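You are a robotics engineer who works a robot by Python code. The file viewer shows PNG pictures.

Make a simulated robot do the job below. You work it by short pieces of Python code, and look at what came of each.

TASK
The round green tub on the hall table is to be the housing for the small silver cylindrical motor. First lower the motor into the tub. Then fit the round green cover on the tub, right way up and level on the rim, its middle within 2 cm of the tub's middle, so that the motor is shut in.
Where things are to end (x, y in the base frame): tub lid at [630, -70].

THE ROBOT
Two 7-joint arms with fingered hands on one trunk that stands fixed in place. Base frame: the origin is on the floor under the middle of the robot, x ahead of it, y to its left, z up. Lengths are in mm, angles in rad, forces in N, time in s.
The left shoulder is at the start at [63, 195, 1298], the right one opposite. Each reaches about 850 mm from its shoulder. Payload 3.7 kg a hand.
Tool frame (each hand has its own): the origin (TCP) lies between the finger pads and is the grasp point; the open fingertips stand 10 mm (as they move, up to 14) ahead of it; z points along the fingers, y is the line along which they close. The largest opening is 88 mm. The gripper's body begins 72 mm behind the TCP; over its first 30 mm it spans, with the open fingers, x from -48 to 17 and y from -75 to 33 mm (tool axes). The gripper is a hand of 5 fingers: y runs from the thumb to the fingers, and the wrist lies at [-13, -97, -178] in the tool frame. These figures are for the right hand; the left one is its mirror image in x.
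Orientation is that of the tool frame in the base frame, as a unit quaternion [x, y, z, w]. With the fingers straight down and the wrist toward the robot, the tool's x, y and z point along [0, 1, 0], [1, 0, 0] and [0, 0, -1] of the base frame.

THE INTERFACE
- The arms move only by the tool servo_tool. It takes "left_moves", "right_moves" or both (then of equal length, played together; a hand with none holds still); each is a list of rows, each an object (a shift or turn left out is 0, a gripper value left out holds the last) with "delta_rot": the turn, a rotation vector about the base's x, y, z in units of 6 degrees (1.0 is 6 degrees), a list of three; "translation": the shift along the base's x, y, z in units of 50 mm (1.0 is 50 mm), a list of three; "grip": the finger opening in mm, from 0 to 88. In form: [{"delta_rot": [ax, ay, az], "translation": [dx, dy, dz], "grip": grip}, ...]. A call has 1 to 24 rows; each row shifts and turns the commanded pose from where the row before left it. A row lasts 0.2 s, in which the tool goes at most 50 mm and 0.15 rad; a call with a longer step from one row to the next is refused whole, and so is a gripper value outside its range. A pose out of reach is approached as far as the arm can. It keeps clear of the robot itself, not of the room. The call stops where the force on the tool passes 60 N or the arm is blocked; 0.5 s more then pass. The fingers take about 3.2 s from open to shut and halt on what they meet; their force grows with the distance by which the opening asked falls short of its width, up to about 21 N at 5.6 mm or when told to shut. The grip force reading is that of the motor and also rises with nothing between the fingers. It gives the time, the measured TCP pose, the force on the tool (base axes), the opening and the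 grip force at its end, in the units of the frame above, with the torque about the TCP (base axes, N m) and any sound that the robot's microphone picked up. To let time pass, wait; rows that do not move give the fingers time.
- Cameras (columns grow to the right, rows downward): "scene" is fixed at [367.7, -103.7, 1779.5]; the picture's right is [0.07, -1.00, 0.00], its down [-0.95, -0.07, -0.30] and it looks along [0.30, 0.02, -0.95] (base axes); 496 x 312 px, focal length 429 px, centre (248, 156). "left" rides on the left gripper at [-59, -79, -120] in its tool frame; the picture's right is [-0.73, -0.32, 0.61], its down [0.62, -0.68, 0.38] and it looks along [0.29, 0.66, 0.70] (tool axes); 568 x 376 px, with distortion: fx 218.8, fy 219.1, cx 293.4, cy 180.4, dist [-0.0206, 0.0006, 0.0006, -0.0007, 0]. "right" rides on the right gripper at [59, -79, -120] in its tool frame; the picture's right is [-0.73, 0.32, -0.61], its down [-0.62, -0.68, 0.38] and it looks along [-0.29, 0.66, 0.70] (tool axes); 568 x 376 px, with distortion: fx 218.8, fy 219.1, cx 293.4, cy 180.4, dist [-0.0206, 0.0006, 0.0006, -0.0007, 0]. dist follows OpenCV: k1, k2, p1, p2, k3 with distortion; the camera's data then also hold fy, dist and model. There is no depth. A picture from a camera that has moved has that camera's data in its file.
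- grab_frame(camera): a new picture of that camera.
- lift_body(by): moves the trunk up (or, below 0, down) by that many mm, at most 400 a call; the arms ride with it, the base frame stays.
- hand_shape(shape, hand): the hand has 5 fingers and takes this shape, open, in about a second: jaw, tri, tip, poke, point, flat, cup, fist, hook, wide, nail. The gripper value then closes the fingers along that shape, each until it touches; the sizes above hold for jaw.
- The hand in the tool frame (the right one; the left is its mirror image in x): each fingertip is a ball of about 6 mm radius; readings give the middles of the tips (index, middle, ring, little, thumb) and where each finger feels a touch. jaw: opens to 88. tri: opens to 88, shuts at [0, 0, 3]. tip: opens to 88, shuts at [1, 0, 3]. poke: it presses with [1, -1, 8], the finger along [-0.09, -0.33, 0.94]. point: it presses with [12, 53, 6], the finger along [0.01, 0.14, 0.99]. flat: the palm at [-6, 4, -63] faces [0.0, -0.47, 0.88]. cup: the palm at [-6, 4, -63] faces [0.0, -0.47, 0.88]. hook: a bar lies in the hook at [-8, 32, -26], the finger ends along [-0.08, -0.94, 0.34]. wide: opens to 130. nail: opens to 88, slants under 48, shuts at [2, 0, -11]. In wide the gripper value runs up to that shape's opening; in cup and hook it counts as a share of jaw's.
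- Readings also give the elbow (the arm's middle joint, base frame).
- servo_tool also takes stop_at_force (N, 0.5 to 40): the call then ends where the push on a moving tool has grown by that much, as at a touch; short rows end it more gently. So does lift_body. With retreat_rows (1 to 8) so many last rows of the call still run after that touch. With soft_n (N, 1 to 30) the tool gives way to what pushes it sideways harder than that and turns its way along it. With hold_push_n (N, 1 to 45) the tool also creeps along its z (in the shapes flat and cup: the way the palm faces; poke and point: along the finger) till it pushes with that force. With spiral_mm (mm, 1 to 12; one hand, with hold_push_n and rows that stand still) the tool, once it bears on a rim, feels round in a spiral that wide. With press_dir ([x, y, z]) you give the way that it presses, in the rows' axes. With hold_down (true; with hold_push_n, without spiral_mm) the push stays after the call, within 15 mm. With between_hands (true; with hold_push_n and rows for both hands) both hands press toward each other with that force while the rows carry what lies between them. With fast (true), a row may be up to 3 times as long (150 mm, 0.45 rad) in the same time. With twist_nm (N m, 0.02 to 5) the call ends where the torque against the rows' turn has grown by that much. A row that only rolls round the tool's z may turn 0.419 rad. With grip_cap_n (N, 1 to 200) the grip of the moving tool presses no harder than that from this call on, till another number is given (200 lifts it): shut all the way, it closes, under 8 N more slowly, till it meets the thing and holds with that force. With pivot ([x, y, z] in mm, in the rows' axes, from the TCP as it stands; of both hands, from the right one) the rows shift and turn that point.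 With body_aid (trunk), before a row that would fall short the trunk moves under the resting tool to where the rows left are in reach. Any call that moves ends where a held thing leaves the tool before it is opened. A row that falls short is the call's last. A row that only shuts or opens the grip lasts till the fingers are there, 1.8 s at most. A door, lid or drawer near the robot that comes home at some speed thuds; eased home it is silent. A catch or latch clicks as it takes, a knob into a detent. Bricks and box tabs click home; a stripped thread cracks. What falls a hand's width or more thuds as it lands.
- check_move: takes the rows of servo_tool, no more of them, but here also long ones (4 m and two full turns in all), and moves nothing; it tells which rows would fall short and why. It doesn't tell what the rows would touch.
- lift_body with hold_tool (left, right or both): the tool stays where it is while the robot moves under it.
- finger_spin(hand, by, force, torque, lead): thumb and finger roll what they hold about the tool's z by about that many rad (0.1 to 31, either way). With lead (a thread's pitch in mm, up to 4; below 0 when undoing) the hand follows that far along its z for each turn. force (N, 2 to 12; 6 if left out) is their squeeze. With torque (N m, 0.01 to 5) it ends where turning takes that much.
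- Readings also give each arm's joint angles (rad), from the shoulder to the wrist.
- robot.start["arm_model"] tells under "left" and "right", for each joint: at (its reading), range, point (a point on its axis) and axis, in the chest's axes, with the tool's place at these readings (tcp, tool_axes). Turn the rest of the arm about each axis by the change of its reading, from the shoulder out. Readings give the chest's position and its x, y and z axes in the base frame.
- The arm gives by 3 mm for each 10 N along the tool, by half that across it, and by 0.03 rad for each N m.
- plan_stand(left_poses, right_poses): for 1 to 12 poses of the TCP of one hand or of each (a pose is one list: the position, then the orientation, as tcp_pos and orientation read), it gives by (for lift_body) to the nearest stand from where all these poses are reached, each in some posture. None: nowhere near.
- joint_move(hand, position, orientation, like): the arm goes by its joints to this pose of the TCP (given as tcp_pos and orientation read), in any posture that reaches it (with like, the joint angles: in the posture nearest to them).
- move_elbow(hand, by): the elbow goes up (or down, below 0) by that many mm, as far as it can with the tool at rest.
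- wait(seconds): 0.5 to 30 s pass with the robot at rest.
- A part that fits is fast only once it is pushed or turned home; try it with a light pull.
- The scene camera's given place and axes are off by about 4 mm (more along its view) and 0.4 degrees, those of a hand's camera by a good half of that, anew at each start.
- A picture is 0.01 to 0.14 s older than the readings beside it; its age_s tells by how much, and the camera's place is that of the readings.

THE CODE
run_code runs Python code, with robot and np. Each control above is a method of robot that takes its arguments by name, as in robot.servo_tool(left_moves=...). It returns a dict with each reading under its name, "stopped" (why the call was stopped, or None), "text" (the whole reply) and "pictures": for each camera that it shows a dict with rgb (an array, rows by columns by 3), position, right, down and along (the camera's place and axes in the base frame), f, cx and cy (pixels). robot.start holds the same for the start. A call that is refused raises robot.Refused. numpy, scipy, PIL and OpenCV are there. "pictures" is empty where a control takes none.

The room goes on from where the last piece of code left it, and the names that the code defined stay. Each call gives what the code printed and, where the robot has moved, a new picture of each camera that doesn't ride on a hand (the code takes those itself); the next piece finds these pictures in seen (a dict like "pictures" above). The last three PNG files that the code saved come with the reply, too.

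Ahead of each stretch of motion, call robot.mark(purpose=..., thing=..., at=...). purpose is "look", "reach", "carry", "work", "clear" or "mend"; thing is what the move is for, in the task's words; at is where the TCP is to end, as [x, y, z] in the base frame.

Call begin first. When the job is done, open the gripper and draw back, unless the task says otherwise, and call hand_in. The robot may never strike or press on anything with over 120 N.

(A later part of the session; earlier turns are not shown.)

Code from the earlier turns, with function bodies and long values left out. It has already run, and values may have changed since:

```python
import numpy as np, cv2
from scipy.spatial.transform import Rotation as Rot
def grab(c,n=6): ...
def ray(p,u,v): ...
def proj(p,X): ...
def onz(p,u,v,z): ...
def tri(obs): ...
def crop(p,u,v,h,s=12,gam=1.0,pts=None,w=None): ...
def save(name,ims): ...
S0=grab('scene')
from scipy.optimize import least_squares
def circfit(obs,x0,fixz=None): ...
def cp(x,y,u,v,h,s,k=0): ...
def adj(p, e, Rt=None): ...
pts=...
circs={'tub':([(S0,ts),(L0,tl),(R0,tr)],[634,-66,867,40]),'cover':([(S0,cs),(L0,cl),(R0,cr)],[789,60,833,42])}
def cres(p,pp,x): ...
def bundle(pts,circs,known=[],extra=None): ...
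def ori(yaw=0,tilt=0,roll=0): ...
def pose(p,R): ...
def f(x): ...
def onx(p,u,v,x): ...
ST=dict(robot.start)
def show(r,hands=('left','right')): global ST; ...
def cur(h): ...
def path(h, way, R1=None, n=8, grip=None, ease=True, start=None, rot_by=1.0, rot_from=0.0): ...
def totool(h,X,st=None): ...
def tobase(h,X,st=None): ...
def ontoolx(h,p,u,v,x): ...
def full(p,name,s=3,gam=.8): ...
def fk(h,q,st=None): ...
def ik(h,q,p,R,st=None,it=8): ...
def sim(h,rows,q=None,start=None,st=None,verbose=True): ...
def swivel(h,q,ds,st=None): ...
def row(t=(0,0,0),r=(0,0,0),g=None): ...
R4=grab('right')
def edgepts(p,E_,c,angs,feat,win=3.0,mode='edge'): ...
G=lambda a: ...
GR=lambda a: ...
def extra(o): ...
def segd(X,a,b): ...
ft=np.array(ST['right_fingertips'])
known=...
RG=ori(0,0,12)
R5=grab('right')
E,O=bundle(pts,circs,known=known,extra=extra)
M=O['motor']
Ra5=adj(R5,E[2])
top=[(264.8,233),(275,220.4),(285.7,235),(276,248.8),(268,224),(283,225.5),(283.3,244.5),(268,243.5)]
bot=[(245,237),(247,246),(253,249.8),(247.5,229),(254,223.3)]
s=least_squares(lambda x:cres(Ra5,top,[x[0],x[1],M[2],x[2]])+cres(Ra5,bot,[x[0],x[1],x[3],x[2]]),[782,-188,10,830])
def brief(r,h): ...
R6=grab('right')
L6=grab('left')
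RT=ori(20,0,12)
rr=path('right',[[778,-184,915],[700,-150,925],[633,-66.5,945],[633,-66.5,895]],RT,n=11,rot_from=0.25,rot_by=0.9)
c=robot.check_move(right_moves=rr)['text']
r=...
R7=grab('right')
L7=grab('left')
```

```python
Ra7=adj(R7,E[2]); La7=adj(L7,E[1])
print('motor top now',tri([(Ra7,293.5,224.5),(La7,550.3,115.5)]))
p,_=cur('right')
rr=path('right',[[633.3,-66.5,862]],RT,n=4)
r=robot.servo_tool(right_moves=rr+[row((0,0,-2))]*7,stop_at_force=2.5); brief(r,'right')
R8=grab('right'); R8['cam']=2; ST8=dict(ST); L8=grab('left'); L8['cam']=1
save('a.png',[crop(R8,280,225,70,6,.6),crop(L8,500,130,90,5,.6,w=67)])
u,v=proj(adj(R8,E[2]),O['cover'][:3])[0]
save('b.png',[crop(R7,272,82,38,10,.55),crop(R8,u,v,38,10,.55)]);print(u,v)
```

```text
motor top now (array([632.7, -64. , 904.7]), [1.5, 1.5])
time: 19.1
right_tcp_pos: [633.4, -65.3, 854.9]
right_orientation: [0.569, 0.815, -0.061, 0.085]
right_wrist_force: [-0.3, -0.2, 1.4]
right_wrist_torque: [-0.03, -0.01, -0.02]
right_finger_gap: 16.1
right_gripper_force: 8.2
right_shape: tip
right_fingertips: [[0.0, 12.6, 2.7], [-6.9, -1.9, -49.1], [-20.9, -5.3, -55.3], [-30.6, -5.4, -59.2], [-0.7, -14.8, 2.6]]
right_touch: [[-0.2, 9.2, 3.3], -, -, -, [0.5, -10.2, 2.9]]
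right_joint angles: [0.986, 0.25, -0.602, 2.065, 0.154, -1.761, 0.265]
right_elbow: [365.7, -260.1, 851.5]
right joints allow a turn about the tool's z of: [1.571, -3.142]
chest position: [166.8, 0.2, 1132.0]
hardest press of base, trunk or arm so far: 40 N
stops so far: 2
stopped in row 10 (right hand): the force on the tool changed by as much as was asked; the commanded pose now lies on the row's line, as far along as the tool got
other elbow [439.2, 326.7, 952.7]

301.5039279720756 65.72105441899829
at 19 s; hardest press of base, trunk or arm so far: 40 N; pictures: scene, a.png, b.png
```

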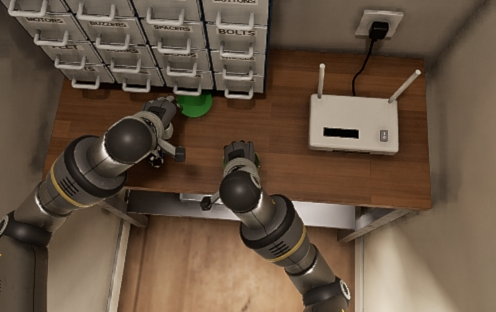

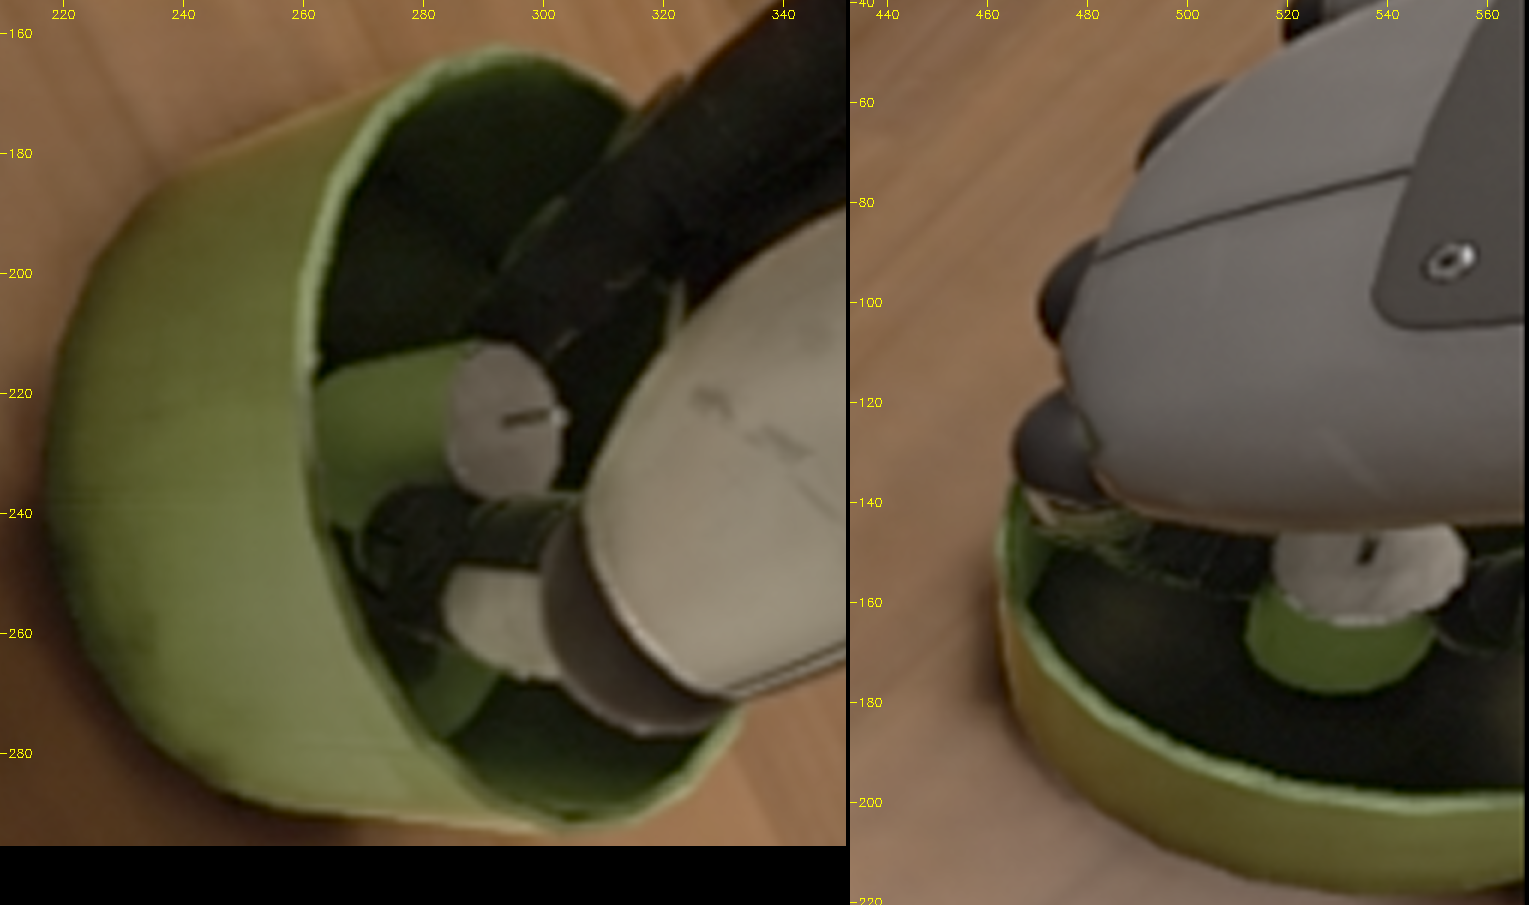

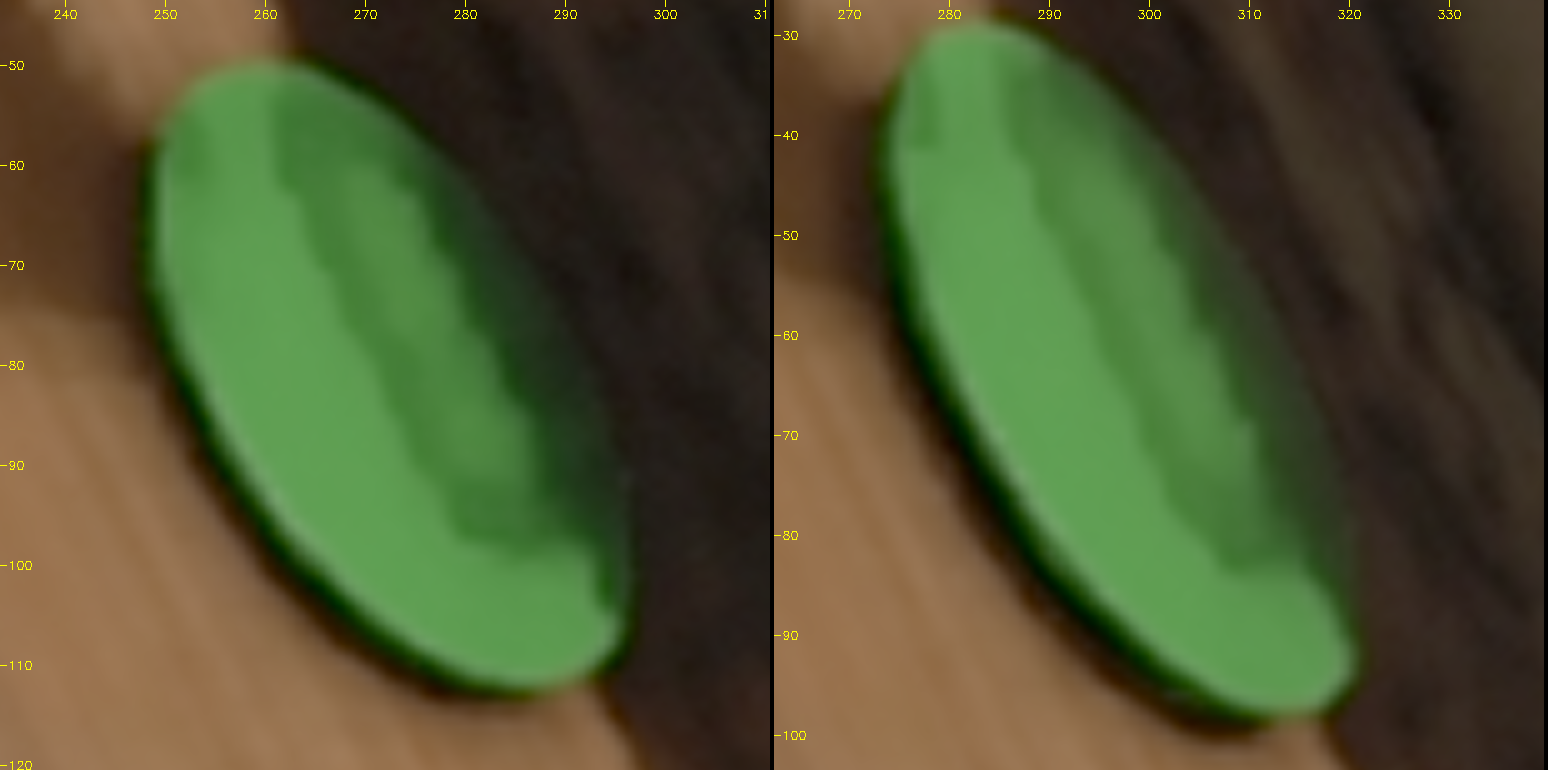

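```python
def camat(h,p,R):
    ref,st=(R8,ST8) if h=='right' else (L8,ST8)
    a=adj(ref,E[ref['cam']]); R0_=Rot.from_quat(st[h+'_orientation']); d=R*R0_.inv(); q=dict(a)
    q['position']=d.apply(a['position']-st[h+'_tcp_pos'])+p
    for k in ('right','down','along'): q[k]=d.apply(a[k])
    return q
park=[660,-185,925]; RP=ori(30,0,0)
print(proj(camat('right',np.array(park,float),RP),[[633,-66,873],[690,50,838],[785,57,838]]).round())
robot.mark(purpose='clear',thing='small silver cylindrical motor',at=park)
r=robot.servo_tool(right_moves=[row(g=27)]); brief(r,'right')
if 'right_touch' not in r['text']:
    p,R=cur('right')
    up=[row((0,0,6)),row((0,0,14)),row((0,0,18))]
    rr=up+path('right',[[p[0],p[1]-10,925],park],RP,n=6,start=(p+[0,0,38],R))
    sim('right',rr)
    c=robot.check_move(right_moves=rr)['text'];print(c)
    if c.startswith('every row'):
        r=robot.servo_tool(right_moves=rr); brief(r,'right')
R9=grab('right'); R9['cam']=2; ST9=dict(ST); L9=grab('left'); L9['cam']=1
full(R9,'a.png',3,.7);save('b.png',[crop(L9,500,150,70,6,.6,w=67)])
```

```text
[[161. 125.]
 [167.  51.]
 [233.  56.]]
time: 20.6
right_tcp_pos: [633.6, -65.3, 854.7]
right_orientation: [0.569, 0.815, -0.061, 0.085]
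right_wrist_force: [0.2, -0.4, -0.5]
right_mean force: [0.02, -0.03, 0.29]
right_wrist_torque: [0.0, -0.01, -0.03]
right_finger_gap: 26.4
right_gripper_force: 0.0
right_shape: tip
right_fingertips: [[0.2, 19.0, 3.6], [-7.0, -2.5, -43.6], [-21.0, -6.1, -48.8], [-31.1, -6.2, -54.9], [-0.3, -20.5, 3.1]]
right_joint angles: [0.986, 0.25, -0.602, 2.065, 0.154, -1.761, 0.265]
right_elbow: [365.7, -260.1, 851.5]
right joints allow a turn about the tool's z of: [1.571, -3.142]
chest position: [166.9, 0.2, 1132.0]
hardest press of base, trunk or arm so far: 40 N
stops so far: 2
other elbow [440.7, 326.6, 953.9]

right tcp [ 660. -185.  925.] elbow [ 380. -320.  882.] wrist [ 582. -244. 1103.] q [ 1.06  0.4  -0.14  1.98  0.72 -1.8  -0.05] table gap 164 max|y| 320
every row is in reach
right fingertips at the last pose, as now bent (base frame): [[676.0, -176.0, 922.0], [661.0, -193.0, 968.0], [665.0, -207.0, 974.0], [670.0, -216.0, 980.0], [642.0, -196.0, 922.0]]
time: 22.9
right_tcp_pos: [659.9, -184.3, 925.0]
right_orientation: [0.502, 0.865, 0.0, 0.002]
right_wrist_force: [0.2, -0.4, -0.3]
right_wrist_torque: [0.02, 0.0, 0.04]
right_finger_gap: 26.6
right_gripper_force: 0.0
right_shape: tip
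right_fingertips: [[0.2, 19.0, 3.6], [-7.7, -2.6, -38.9], [-21.7, -6.1, -46.5], [-29.7, -7.1, -51.5], [-0.3, -20.5, 3.1]]
right_joint angles: [1.056, 0.403, -0.145, 1.99, 0.717, -1.794, -0.049]
right_elbow: [380.2, -319.7, 881.6]
right joints allow a turn about the tool's z of: [0.873, -3.316]
chest position: [167.0, 0.3, 1132.0]
hardest press of base, trunk or arm so far: 40 N
stops so far: 2
other elbow [441.0, 329.0, 952.5]
at 23 s; hardest press of base, trunk or arm so far: 40 N; pictures: scene, a.png, b.png
```

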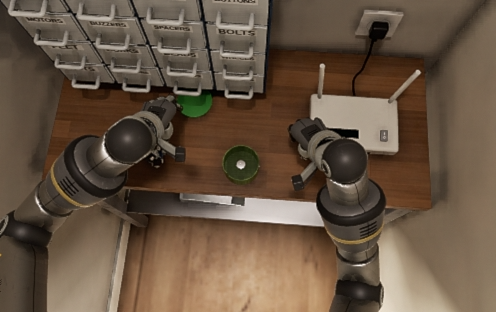

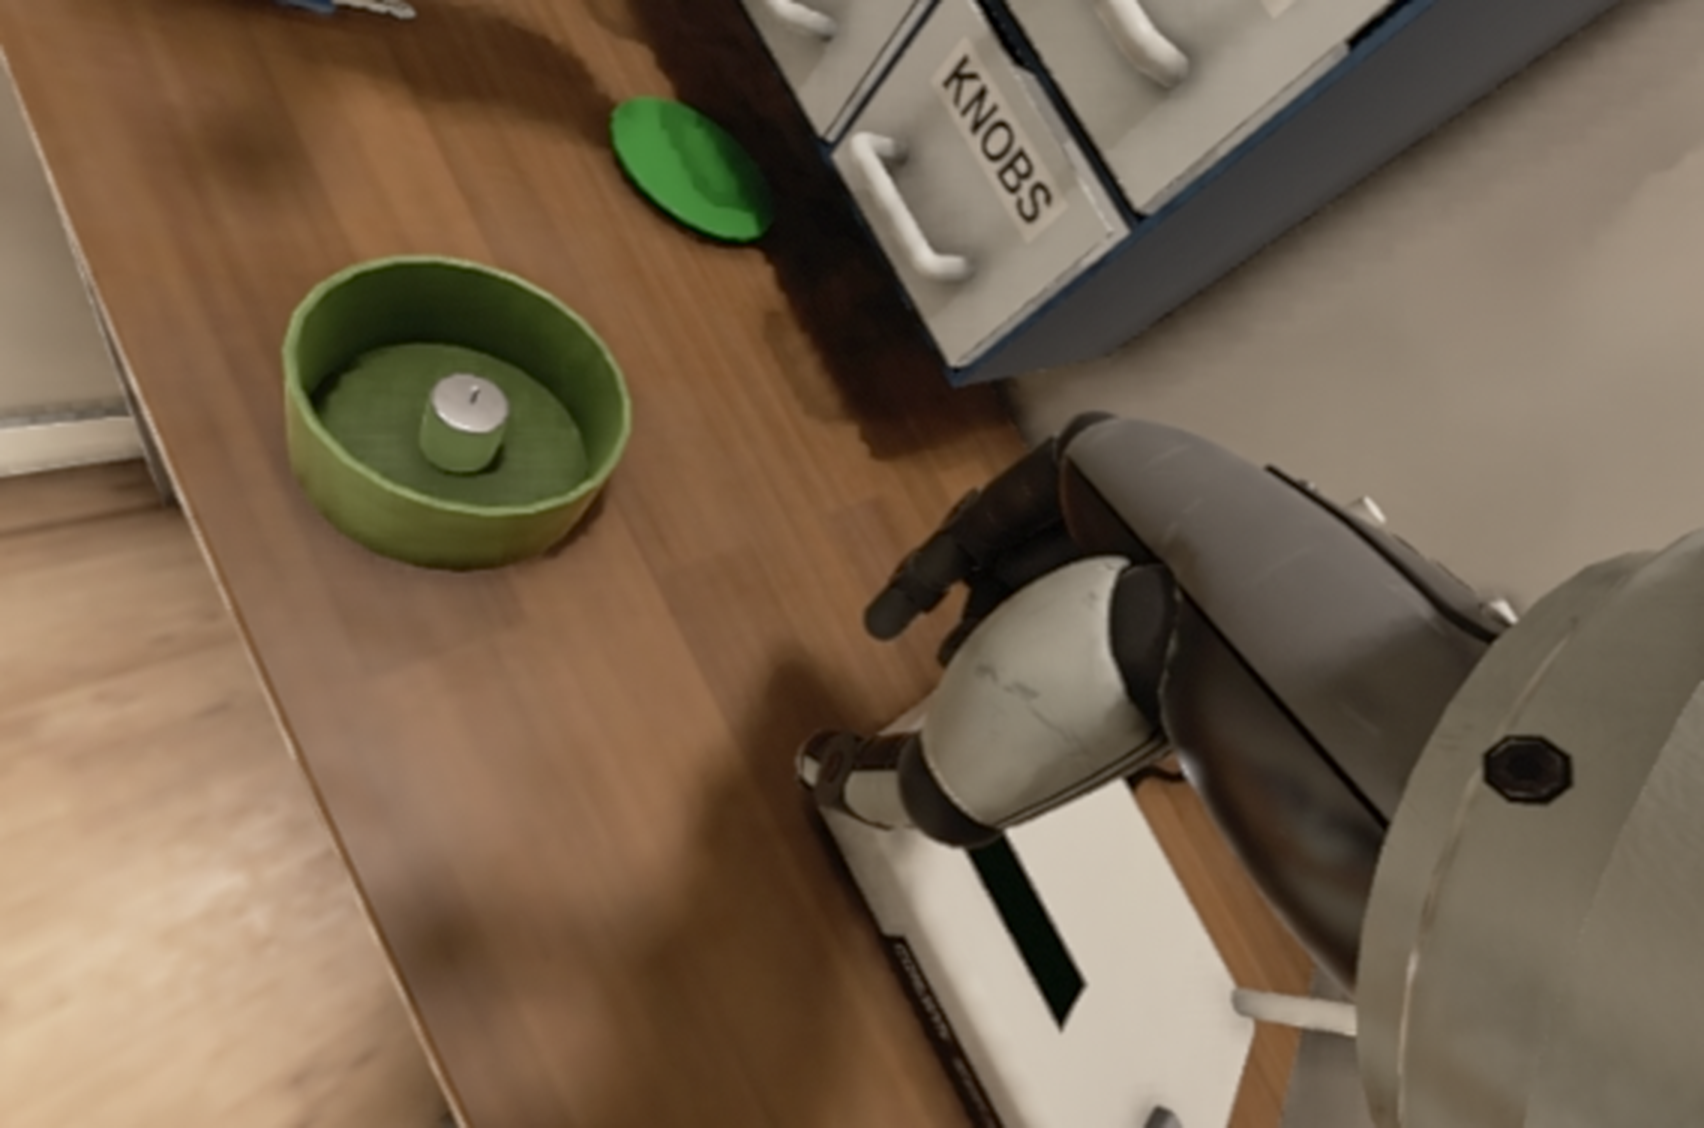

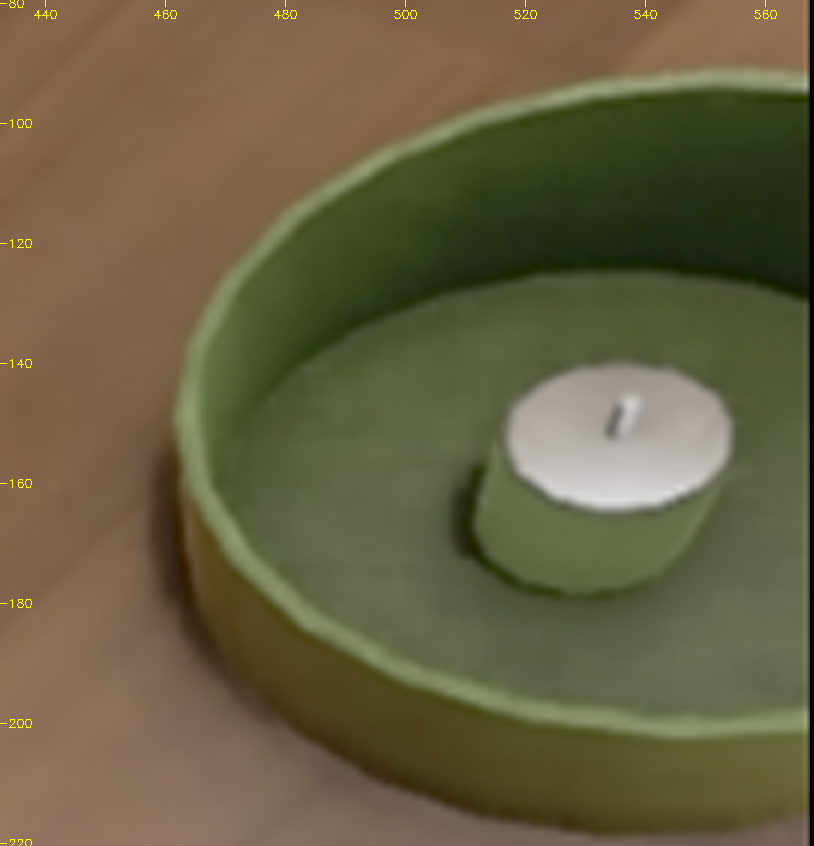

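```python
rimR9=edgepts(R9,E,O['tub'],np.arange(0,360,20),G,3,'ridge')
covR=[(p,edgepts(p,E,O['cover'],np.arange(90,310,20),GR,4)) for p in (R7,R8,R9)]
save('a.png',[crop(R9,152,135,60,5,.7,w=65,pts=rimR9),crop(R9,230,56,36,8,.55,pts=covR[2][1]),crop(R8,298,64,38,8,.55,pts=covR[1][1],w=30)])
circs['tub'][0].append((R9,rimR9)); circs['cover'][0].extend(covR)
pts['motor2']=[(L9,535.2,151.7),(R9,157,134)]
E,O=bundle(pts,circs,known=known,extra=extra); Sa=adj(S0,E[0])
print('shaft top',tri([(adj(L9,E[1]),537.8,145.8),(adj(R9,E[2]),159.3,128)]))
prof=np.array([(0,-110),(20,-97),(30,-87),(36,-76),(50,-58),(62,-40),(62,-25),(57,0)],float)
prof=np.vstack([a+(b-a)*t for a,b in zip(prof[:-1],prof[1:]) for t in np.linspace(0,1,5)])
def clear_bar(rows,start=None):
    p,R=start or cur('left'); out=[]
    for a in [row()]+rows:
        p=p+50*np.array(a['translation']); R=Rot.from_rotvec(np.radians(6*np.array(a['delta_rot'])))*R
        X=R.apply(np.c_[9+0*prof[:,0],prof])+p
        d=min(np.hypot(X[:,0]-760.5,X[:,2]-z).min() for z in (938,1025))-5.5
        d2=np.hypot(np.maximum(786-X[:,0],0),np.maximum(901-X[:,2],0)).min()
        out.append((p.round().tolist(),round(d),round(d2)))
    return out
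RD=ori(-8,2,0)
ll=path('left',[[680,66,868],[711,62,856]],RD,n=7)
print(*clear_bar(ll),sep='\n')
q,s_=sim('left',ll)
q,s_=sim('left',path('left',[[611,56,849]],RD,start=s_),q,s_)
q,s_=sim('left',path('left',[[685,52,842]],ori(-8),start=s_),q,s_)
q,s_=sim('left',path('left',[[633,-66,890]],ori(-20),start=s_),q,s_)
```

```text
cam [[ 0.41  0.29  5.9  -0.14 -0.16  0.01]
 [-2.42 -3.14 -0.33 -0.2   0.29  0.38]
 [-0.56 -4.69  5.36 -0.2  -0.18  0.44]] rms 1.16
motor [ 781.9 -188.4  853.1] +- [0.5 0.5 0.7]
d1 [ 731.6 -245.9  866.1] +- [0.4 0.6 0.7]
d4 [ 711.  -245.4  867.4] +- [0.8 0.7 1.2]
d2 [ 732.5 -324.7  864.3] +- [2.3 1.  3.7]
d3 [ 710.5 -324.3  867.5] +- [2.3 1.  3.7]
sw [ 721.1 -380.   868.5] +- [2.6 1.3 4.1]
antb [ 807.9 -234.5  865.6] +- [1.1 0.7 1.3]
antt [ 813.4 -219.5  997.3] +- [1.7 0.7 1.7]
cab [ 793.4 -109.2  899.1] +- [0.7 0.4 0.7]
hL [763.7 -26.3 933. ] +- [0.9 0.6 1. ]
hR [764.6 -77.  933.5] +- [0.7 0.5 0.7]
mL [762.5  84.1 936.4] +- [1.6 0.5 1.4]
mR [762.1  34.2 936.3] +- [1.3 0.4 1.1]
motor2 [634.4 -65.8 858.5] +- [0.3 0.4 0.6]
tub [634.4 -65.9 870.9  39.2] +- [0.3 0.3 0.5 0.1]
cover [788.9  58.2 837.1  42. ] +- [0.6 0.4 0.6 0.1]
tubbase [634.3 -65.8 830.5  39.9] +- [0.3 0.3 1.3 0.4]
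tubfloor [634.5 -65.8 834.6  37.6] +- [0.3 0.3 0.8 0.2]
mbase [ 781.9 -188.3  829.7   10.6] +- [0.5 0.5 1.  0.5]
shaft top (array([634.6, -65.7, 867.4]), [0.3, 0.3])
([678.0, 80.0, 933.0], 18, 45)
([678.0, 79.0, 926.0], 16, 45)
([679.0, 76.0, 913.0], 13, 44)
([682.0, 72.0, 898.0], 10, 41)
([687.0, 69.0, 882.0], 13, 37)
([695.0, 65.0, 868.0], 14, 29)
([704.0, 63.0, 860.0], 12, 20)
([711.0, 62.0, 856.0], 9, 14)
left tcp [711.  62. 856.] elbow [427. 313. 925.] wrist [ 611.   89. 1030.] q [ 1.3   0.43 -0.85  1.79  0.45 -1.49  0.75] table gap 155 max|y| 328
left tcp [611.  56. 849.] elbow [389. 338. 900.] wrist [ 511.   83. 1023.] q [ 1.15  0.51 -0.89  2.15  0.37 -1.65  0.9 ] table gap 156 max|y| 338
left tcp [685.  52. 842.] elbow [419. 312. 915.] wrist [ 591.   78. 1020.] q [ 1.26  0.43 -0.87  1.84  0.43 -1.53  0.79] table gap 153 max|y| 336
left tcp [633. -66. 890.] elbow [452. 236. 926.] wrist [ 546.  -21. 1068.] q [ 1.36  0.2  -0.97  1.89  0.45 -1.68  0.79] table gap 152 max|y| 308
at 23 s; hardest press of base, trunk or arm so far: 40 N; pictures: a.png
```

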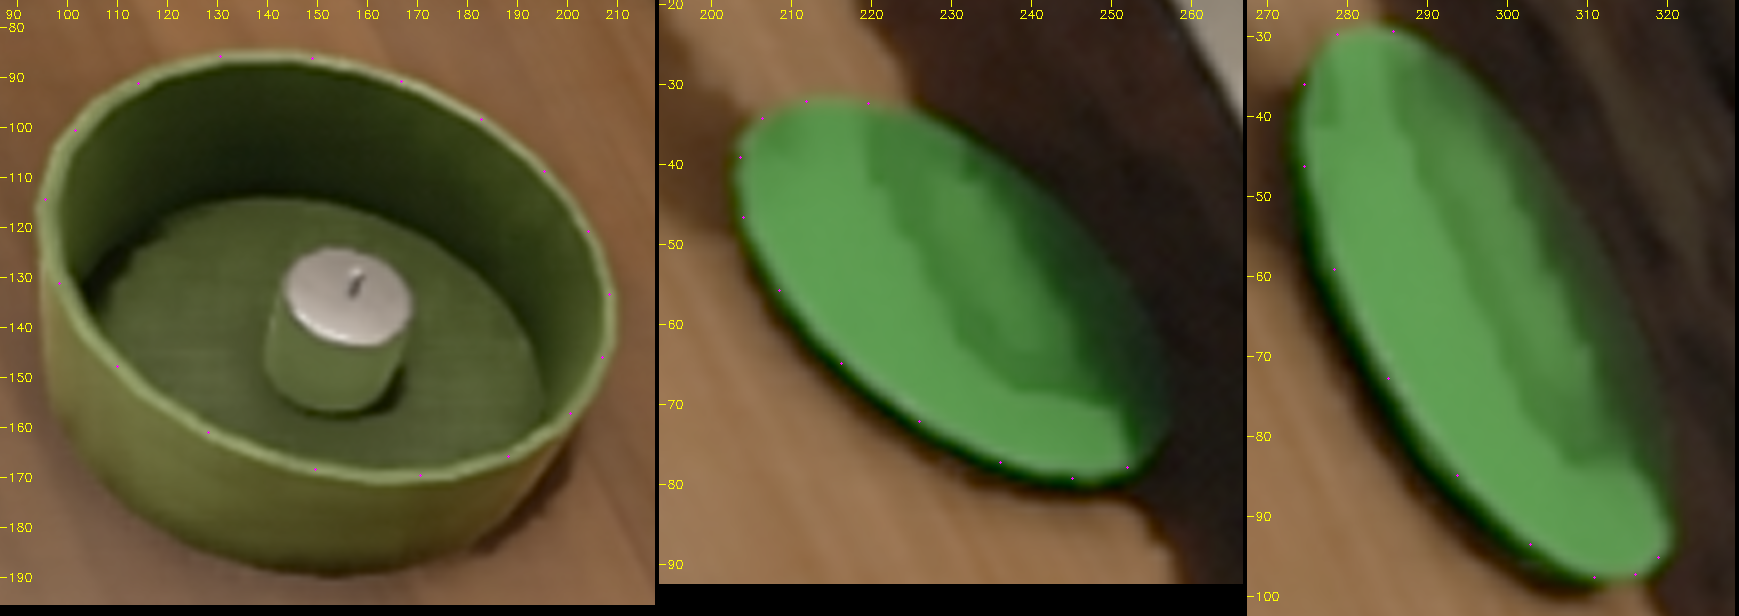

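```python
robot.mark(purpose='reach',thing='round green cover',at=[712,63,846])
r=robot.move_elbow(hand='left',by=-30); brief(r,'left')
if not r['stopped']:
    ll=path('left',[[678,66,864],[712,63,853]],RD,n=7)
    r=robot.servo_tool(left_moves=ll); brief(r,'left')
R10=grab('right'); R10['cam']=2; ST10=dict(ST); L10=grab('left'); L10['cam']=1
full(L10,'a.png',3,.7);save('b.png',[crop(R10,215,50,50,8,.6,w=90)])
```

```text
time: 23.9
left_tcp_pos: [678.0, 80.4, 933.1]
left_orientation: [0.755, 0.656, -0.008, -0.004]
left_wrist_force: [0.3, 0.0, -0.7]
left_wrist_torque: [0.01, 0.02, 0.0]
left_finger_gap: 87.6
left_gripper_force: 0.1
left_shape: jaw
left_fingertips: [[-5.5, 48.7, 2.6], [9.4, 49.9, 3.2], [23.2, 49.5, 0.1], [36.1, 47.3, -16.3], [-0.4, -49.5, 0.5]]
left_joint angles: [1.3, 0.38, -0.632, 1.944, 0.51, -1.798, 0.648]
left_elbow: [434.9, 303.0, 927.1]
chest position: [166.8, 0.1, 1132.3]
hardest press of base, trunk or arm so far: 40 N
stops so far: 2
other elbow [380.2, -319.7, 881.6]

time: 25.6
left_tcp_pos: [711.8, 64.5, 853.5]
left_orientation: [0.755, 0.655, 0.011, 0.015]
left_wrist_force: [-0.6, -0.4, -0.5]
left_wrist_torque: [0.02, -0.01, 0.0]
left_finger_gap: 87.6
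left_gripper_force: 0.1
left_shape: jaw
left_fingertips: [[-5.5, 48.7, 2.6], [9.4, 49.9, 3.2], [23.2, 49.5, 0.1], [36.1, 47.3, -16.3], [-0.4, -49.5, 0.5]]
left_joint angles: [1.201, 0.351, -0.709, 1.782, 0.367, -1.525, 0.625]
left_elbow: [413.4, 293.0, 898.7]
left joints allow a turn about the tool's z of: [3.316, -1.571]
chest position: [166.6, 0.2, 1132.3]
hardest press of base, trunk or arm so far: 40 N
stops so far: 2
other elbow [380.2, -319.7, 881.6]
at 26 s; hardest press of base, trunk or arm so far: 40 N; pictures: scene, a.png, b.png
```

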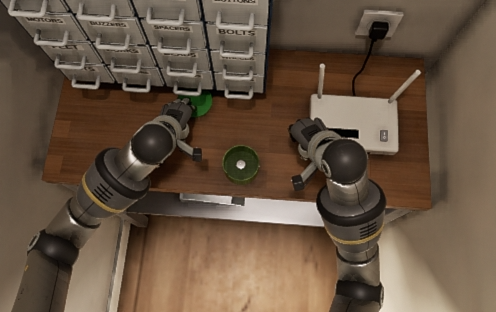

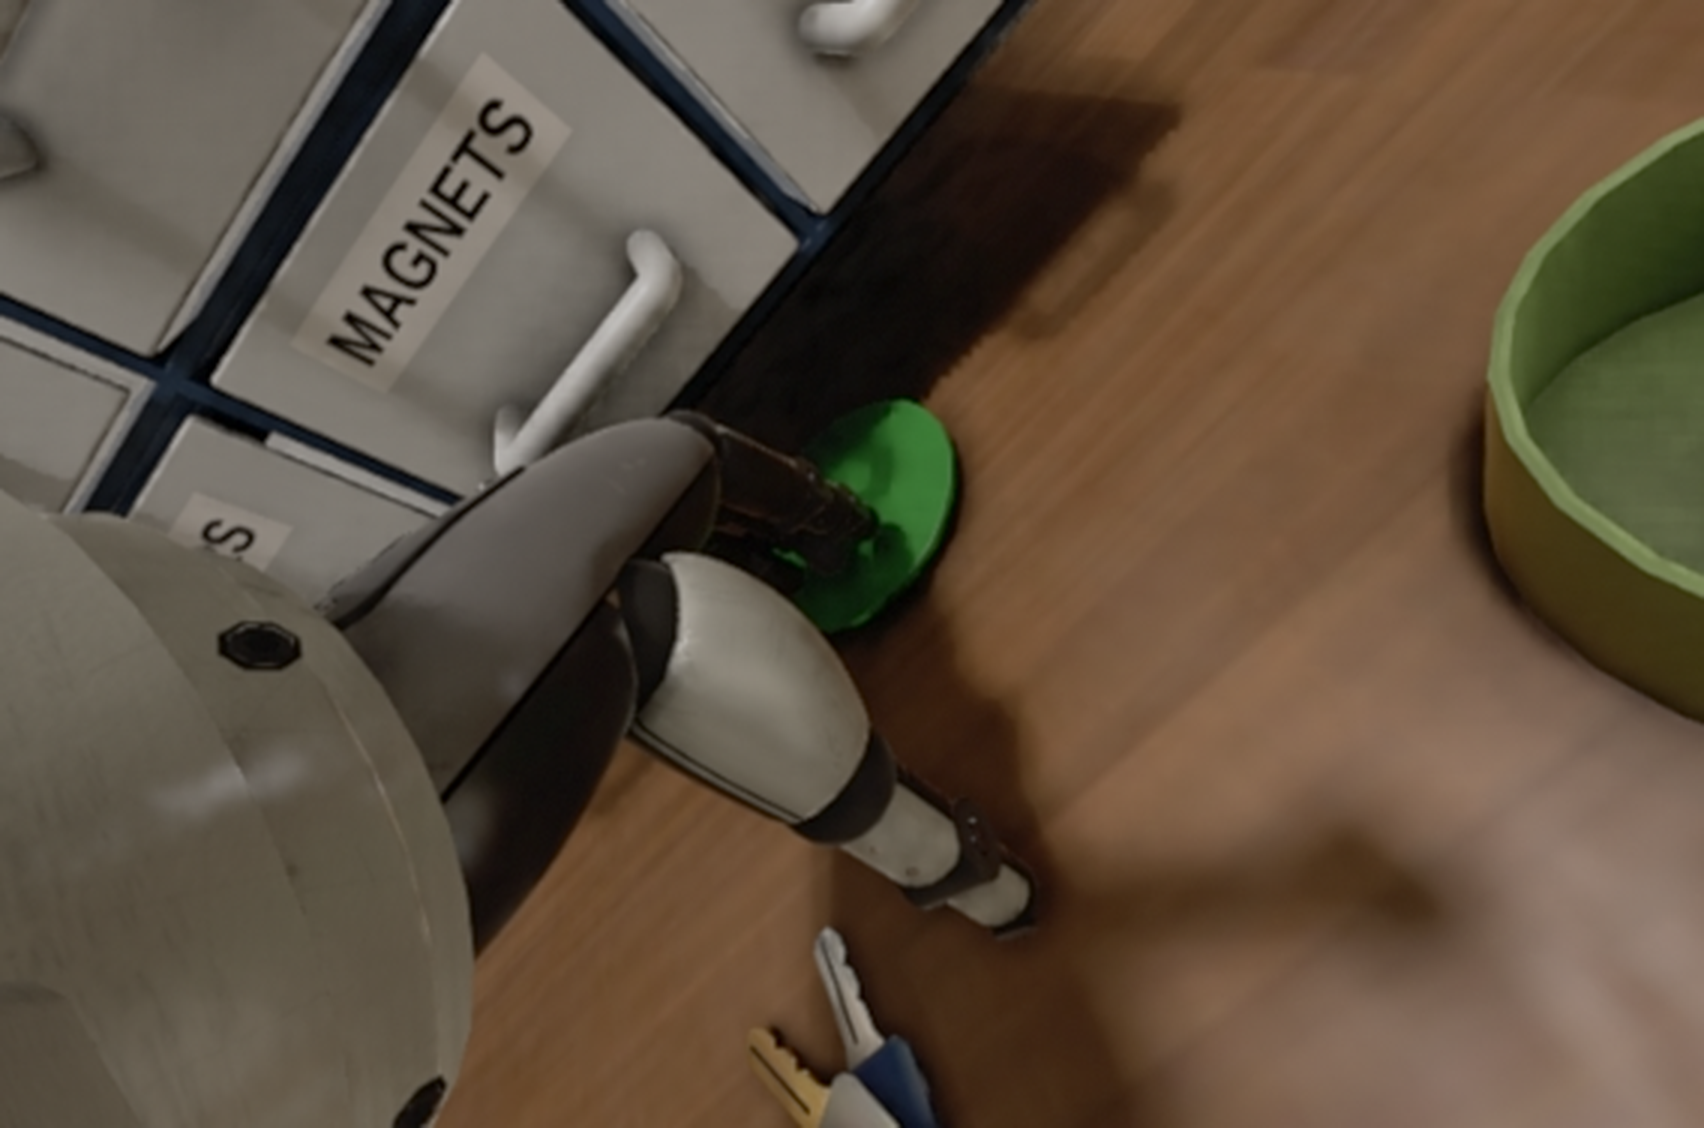

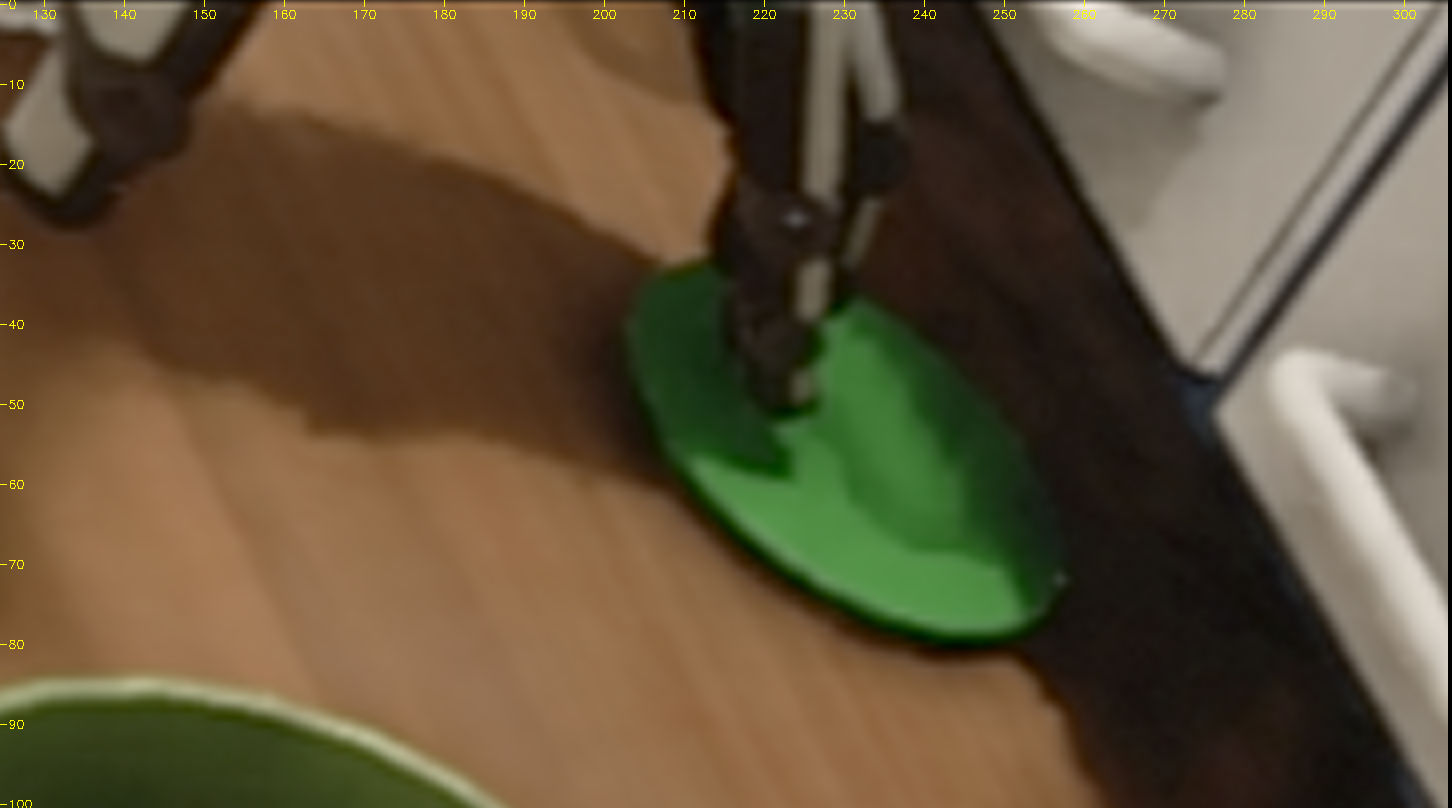

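```python
r=robot.servo_tool(left_moves=[row((0,-0.5,-3))]+[row((0,0,-2))]*6,stop_at_force=3); brief(r,'left')
print(tobase('left',ST['left_fingertips']).round(1))
print(r.get('left_touch'))
```

```text
time: 27.2
left_tcp_pos: [711.3, 63.6, 846.6]
left_orientation: [0.754, 0.656, 0.011, 0.016]
left_wrist_force: [0.6, 0.7, 1.2]
left_wrist_torque: [0.01, -0.07, 0.01]
left_finger_gap: 87.6
left_gripper_force: 0.0
left_shape: jaw
left_fingertips: [[-5.5, 48.7, 2.6], [9.4, 49.9, 3.2], [23.2, 49.5, 0.1], [36.1, 47.3, -16.3], [-0.4, -49.5, 0.5]]
left_touch: [-, [9.3, 52.2, 9.3], -, -, -]
left_joint angles: [1.187, 0.351, -0.714, 1.777, 0.354, -1.508, 0.628]
left_elbow: [408.8, 291.8, 897.9]
left joints allow a turn about the tool's z of: [3.316, -1.571]
chest position: [166.4, 0.2, 1132.3]
hardest press of base, trunk or arm so far: 40 N
stops so far: 2
stopped in row 6 (left hand): the force on the tool changed by as much as was asked; the commanded pose now lies on the row's line, as far along as the tool got
other elbow [380.2, -319.7, 881.6]

[[758.8  51.4 845.9]
 [762.1  66.  845.3]
 [763.5  79.7 848.3]
 [762.5  93.  864.6]
 [662.3  70.  844.2]]
[None, [9.3, 52.2, 9.3], None, None, None]
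at 27 s; hardest press of base, trunk or arm so far: 40 N; pictures: scene
```

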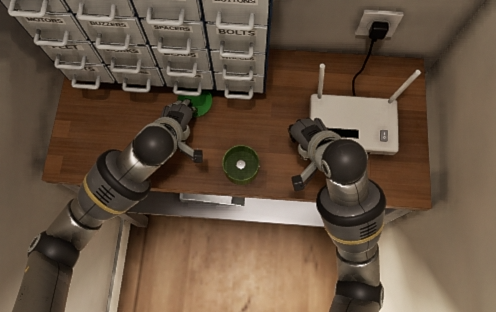

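```python
robot.mark(purpose='work',thing='round green cover',at=[609,50,846])
p,R=cur('left')
ll=path('left',[[609,50,p[2]]],None,n=12)
r=robot.servo_tool(left_moves=ll,hold_push_n=4,press_dir=[0,0,-1]); brief(r,'left')
R11=grab('right'); R11['cam']=2; ST11=dict(ST); L11=grab('left'); L11['cam']=1
full(L11,'a.png',3,.7);save('b.png',[crop(R11,175,55,55,8,.6,w=90)])
```

```text
time: 30.1
left_tcp_pos: [609.8, 49.5, 846.2]
left_orientation: [0.754, 0.656, 0.016, 0.017]
left_wrist_force: [0.4, -0.1, 5.6]
left_wrist_torque: [-0.02, -0.28, 0.01]
left_finger_gap: 87.5
left_gripper_force: 0.0
left_shape: jaw
left_fingertips: [[-5.5, 48.7, 2.6], [9.1, 48.0, 3.1], [23.2, 49.5, 0.1], [36.1, 47.3, -16.3], [-0.4, -49.5, 0.5]]
left_touch: [-, [8.8, 51.6, 10.0], -, -, -]
left_joint angles: [1.021, 0.398, -0.757, 2.143, 0.244, -1.693, 0.757]
left_elbow: [366.4, 306.3, 864.5]
left joints allow a turn about the tool's z of: [4.014, -0.524]
chest position: [166.9, 0.1, 1132.1]
hardest press of base, trunk or arm so far: 40 N
stops so far: 2
other elbow [380.9, -323.1, 881.3]
at 30 s; hardest press of base, trunk or arm so far: 40 N; pictures: scene, a.png, b.png
```

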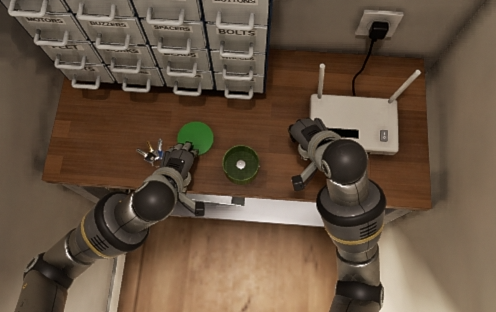

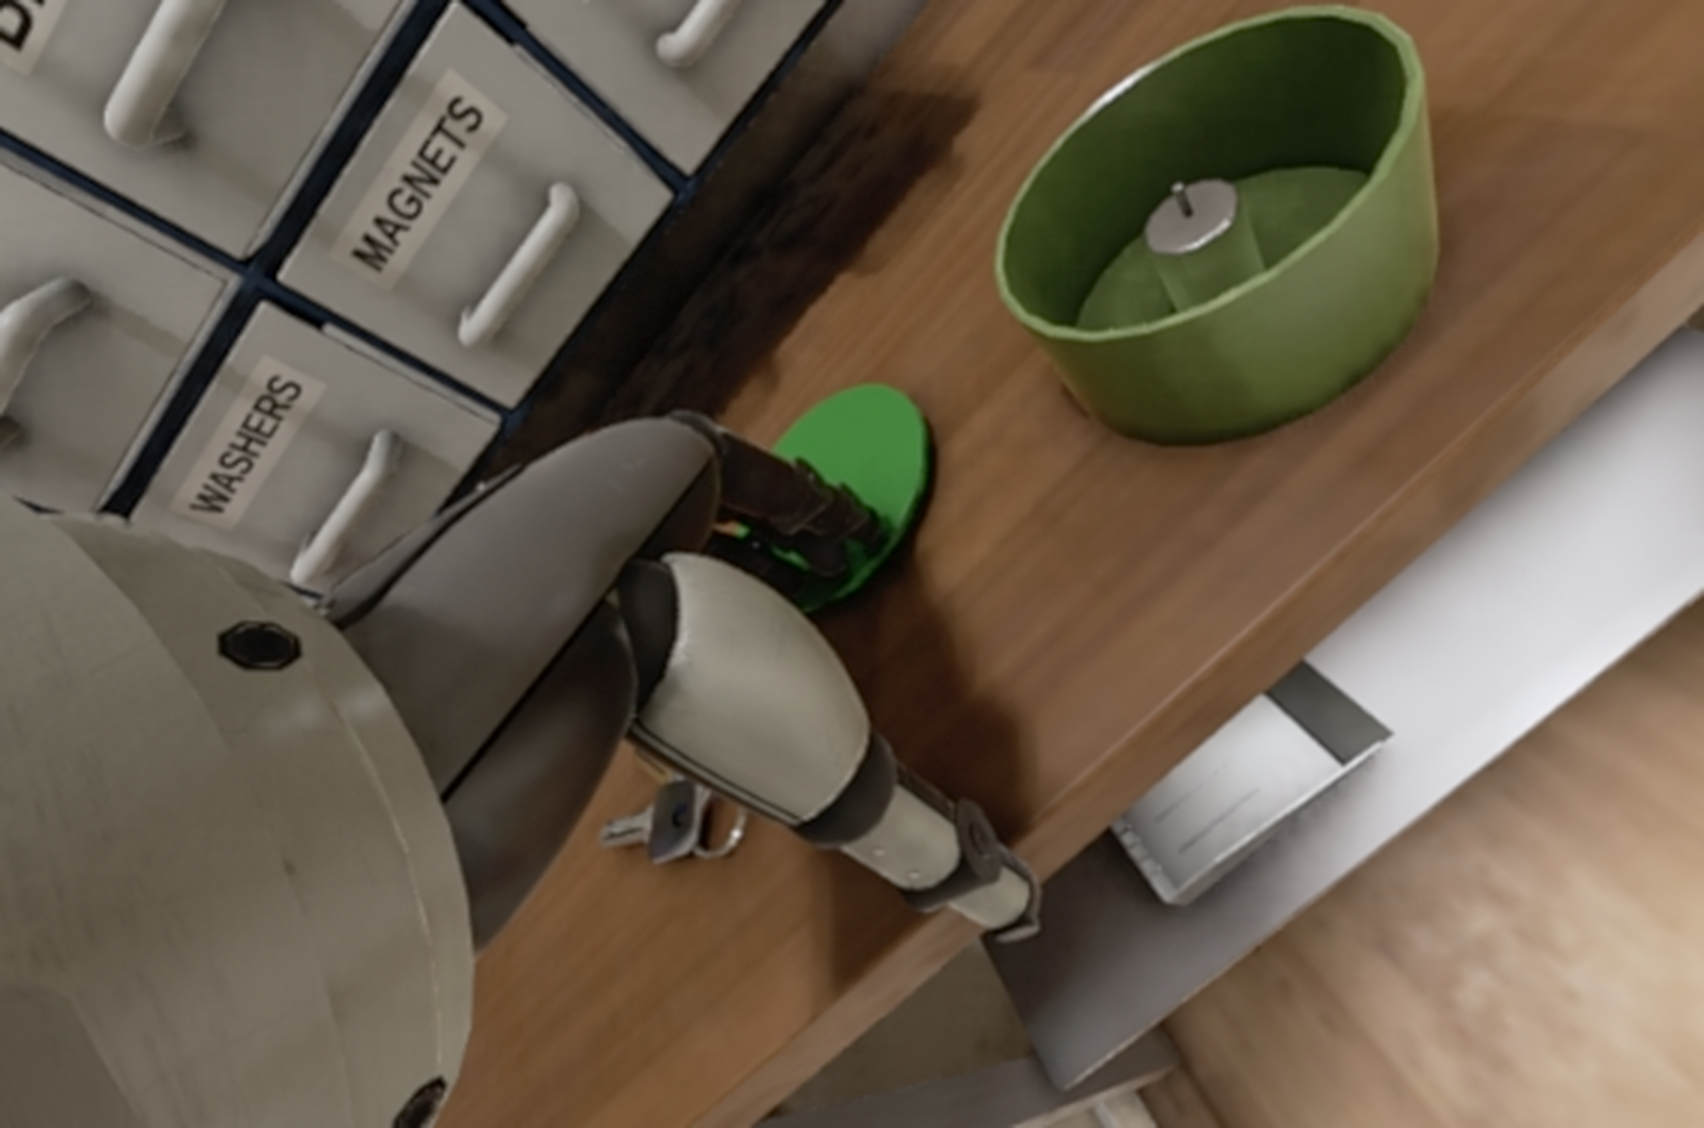

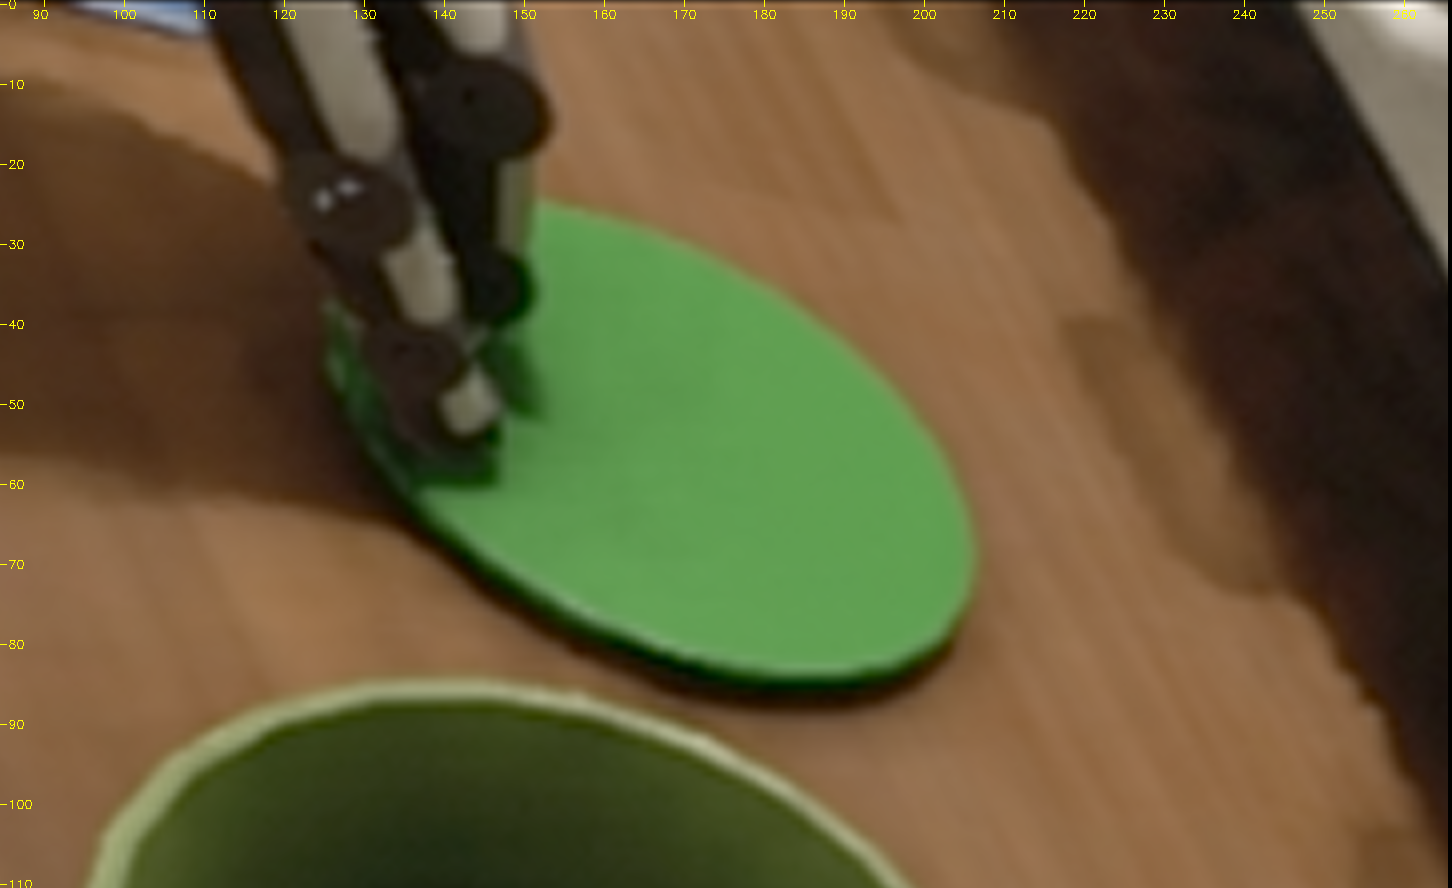

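```python
S11=grab('scene');S11['cam']=0
c0=np.r_[onz(Sa,195.5,138,839),41.9]; print(c0)
cS=edgepts(S11,E,c0,np.arange(-150,90,20),GR,3)
cR=edgepts(R11,E,c0,np.arange(-170,60,20),GR,6)
cL=edgepts(L11,E,c0,np.arange(-170,10,20),GR,6)
rimL11=edgepts(L11,E,O['tub'],np.arange(0,360,20),G,3.5,'ridge')
save('a.png',[crop(S11,195,138,25,9,.7,pts=cS),crop(R11,166,55,40,6,.6,w=48,pts=cR),crop(L11,280,165,45,6,.6,w=40,pts=cL)])
save('b.png',[crop(L11,405,75,75,6,.7,w=80,pts=rimL11),crop(L11,298,160,28,16,.45,w=20)])
circs['cover2']=([(S11,cS),(R11,cR),(L11,cL)],c0)
circs['tub'][0].append((L11,rimL11))
pts['motor2']+=[(L11,396.5,71.5)]
def extra2(o): return extra(o)+[(o['cover'][2]-839.2)/.7,(o['cover2'][2]-839.2)/.7]
E,O=bundle(pts,circs,known=known,extra=extra2); Sa=adj(S0,E[0])
```

```text
[694.50326043  44.29717286 839.          41.9       ]
cam [[ 0.07 -0.    5.73 -0.16 -0.14 -0.2 ]
 [-2.89 -3.   -0.15 -0.3   0.39  0.19]
 [-0.26 -4.96  4.84 -0.1  -0.17  0.34]] rms 1.14
motor [ 782.2 -187.9  853.7] +- [0.5 0.5 0.6]
d1 [ 731.8 -245.4  866.9] +- [0.4 0.6 0.6]
d4 [ 711.1 -245.   868.5] +- [0.8 0.7 1.1]
d2 [ 733.2 -324.3  864.8] +- [2.3 1.  3.6]
d3 [ 711.2 -323.9  868. ] +- [2.3 1.  3.7]
sw [ 722.1 -379.8  868.8] +- [2.5 1.3 4. ]
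antb [ 808.  -233.8  866.7] +- [1.1 0.7 1.3]
antt [ 813.5 -218.6  998.2] +- [1.7 0.7 1.6]
cab [ 793.7 -108.8  899.3] +- [0.6 0.4 0.6]
hL [763.1 -25.7 933.8] +- [0.9 0.6 1. ]
hR [764.6 -76.3 933.8] +- [0.7 0.5 0.6]
mL [761.6  84.7 936.7] +- [1.5 0.5 1.4]
mR [761.6  34.8 936.4] +- [1.2 0.4 1. ]
motor2 [634.4 -65.9 859.2] +- [0.3 0.4 0.5]
tub [634.2 -65.7 871.8  39.3] +- [0.3 0.3 0.4 0.1]
cover [787.7  58.5 838.3  41.8] +- [0.5 0.4 0.4 0.1]
tubbase [634.2 -65.6 831.1  39.7] +- [0.3 0.3 1.2 0.4]
tubfloor [634.3 -65.6 835.2  37.7] +- [0.3 0.3 0.7 0.2]
mbase [ 782.2 -187.9  830.1   10.5] +- [0.5 0.5 0.9 0.5]
cover2 [693.3  45.9 838.9  42.2] +- [0.5 0.5 0.4 0.2]
at 30 s; hardest press of base, trunk or arm so far: 40 N; pictures: a.png, b.png
```

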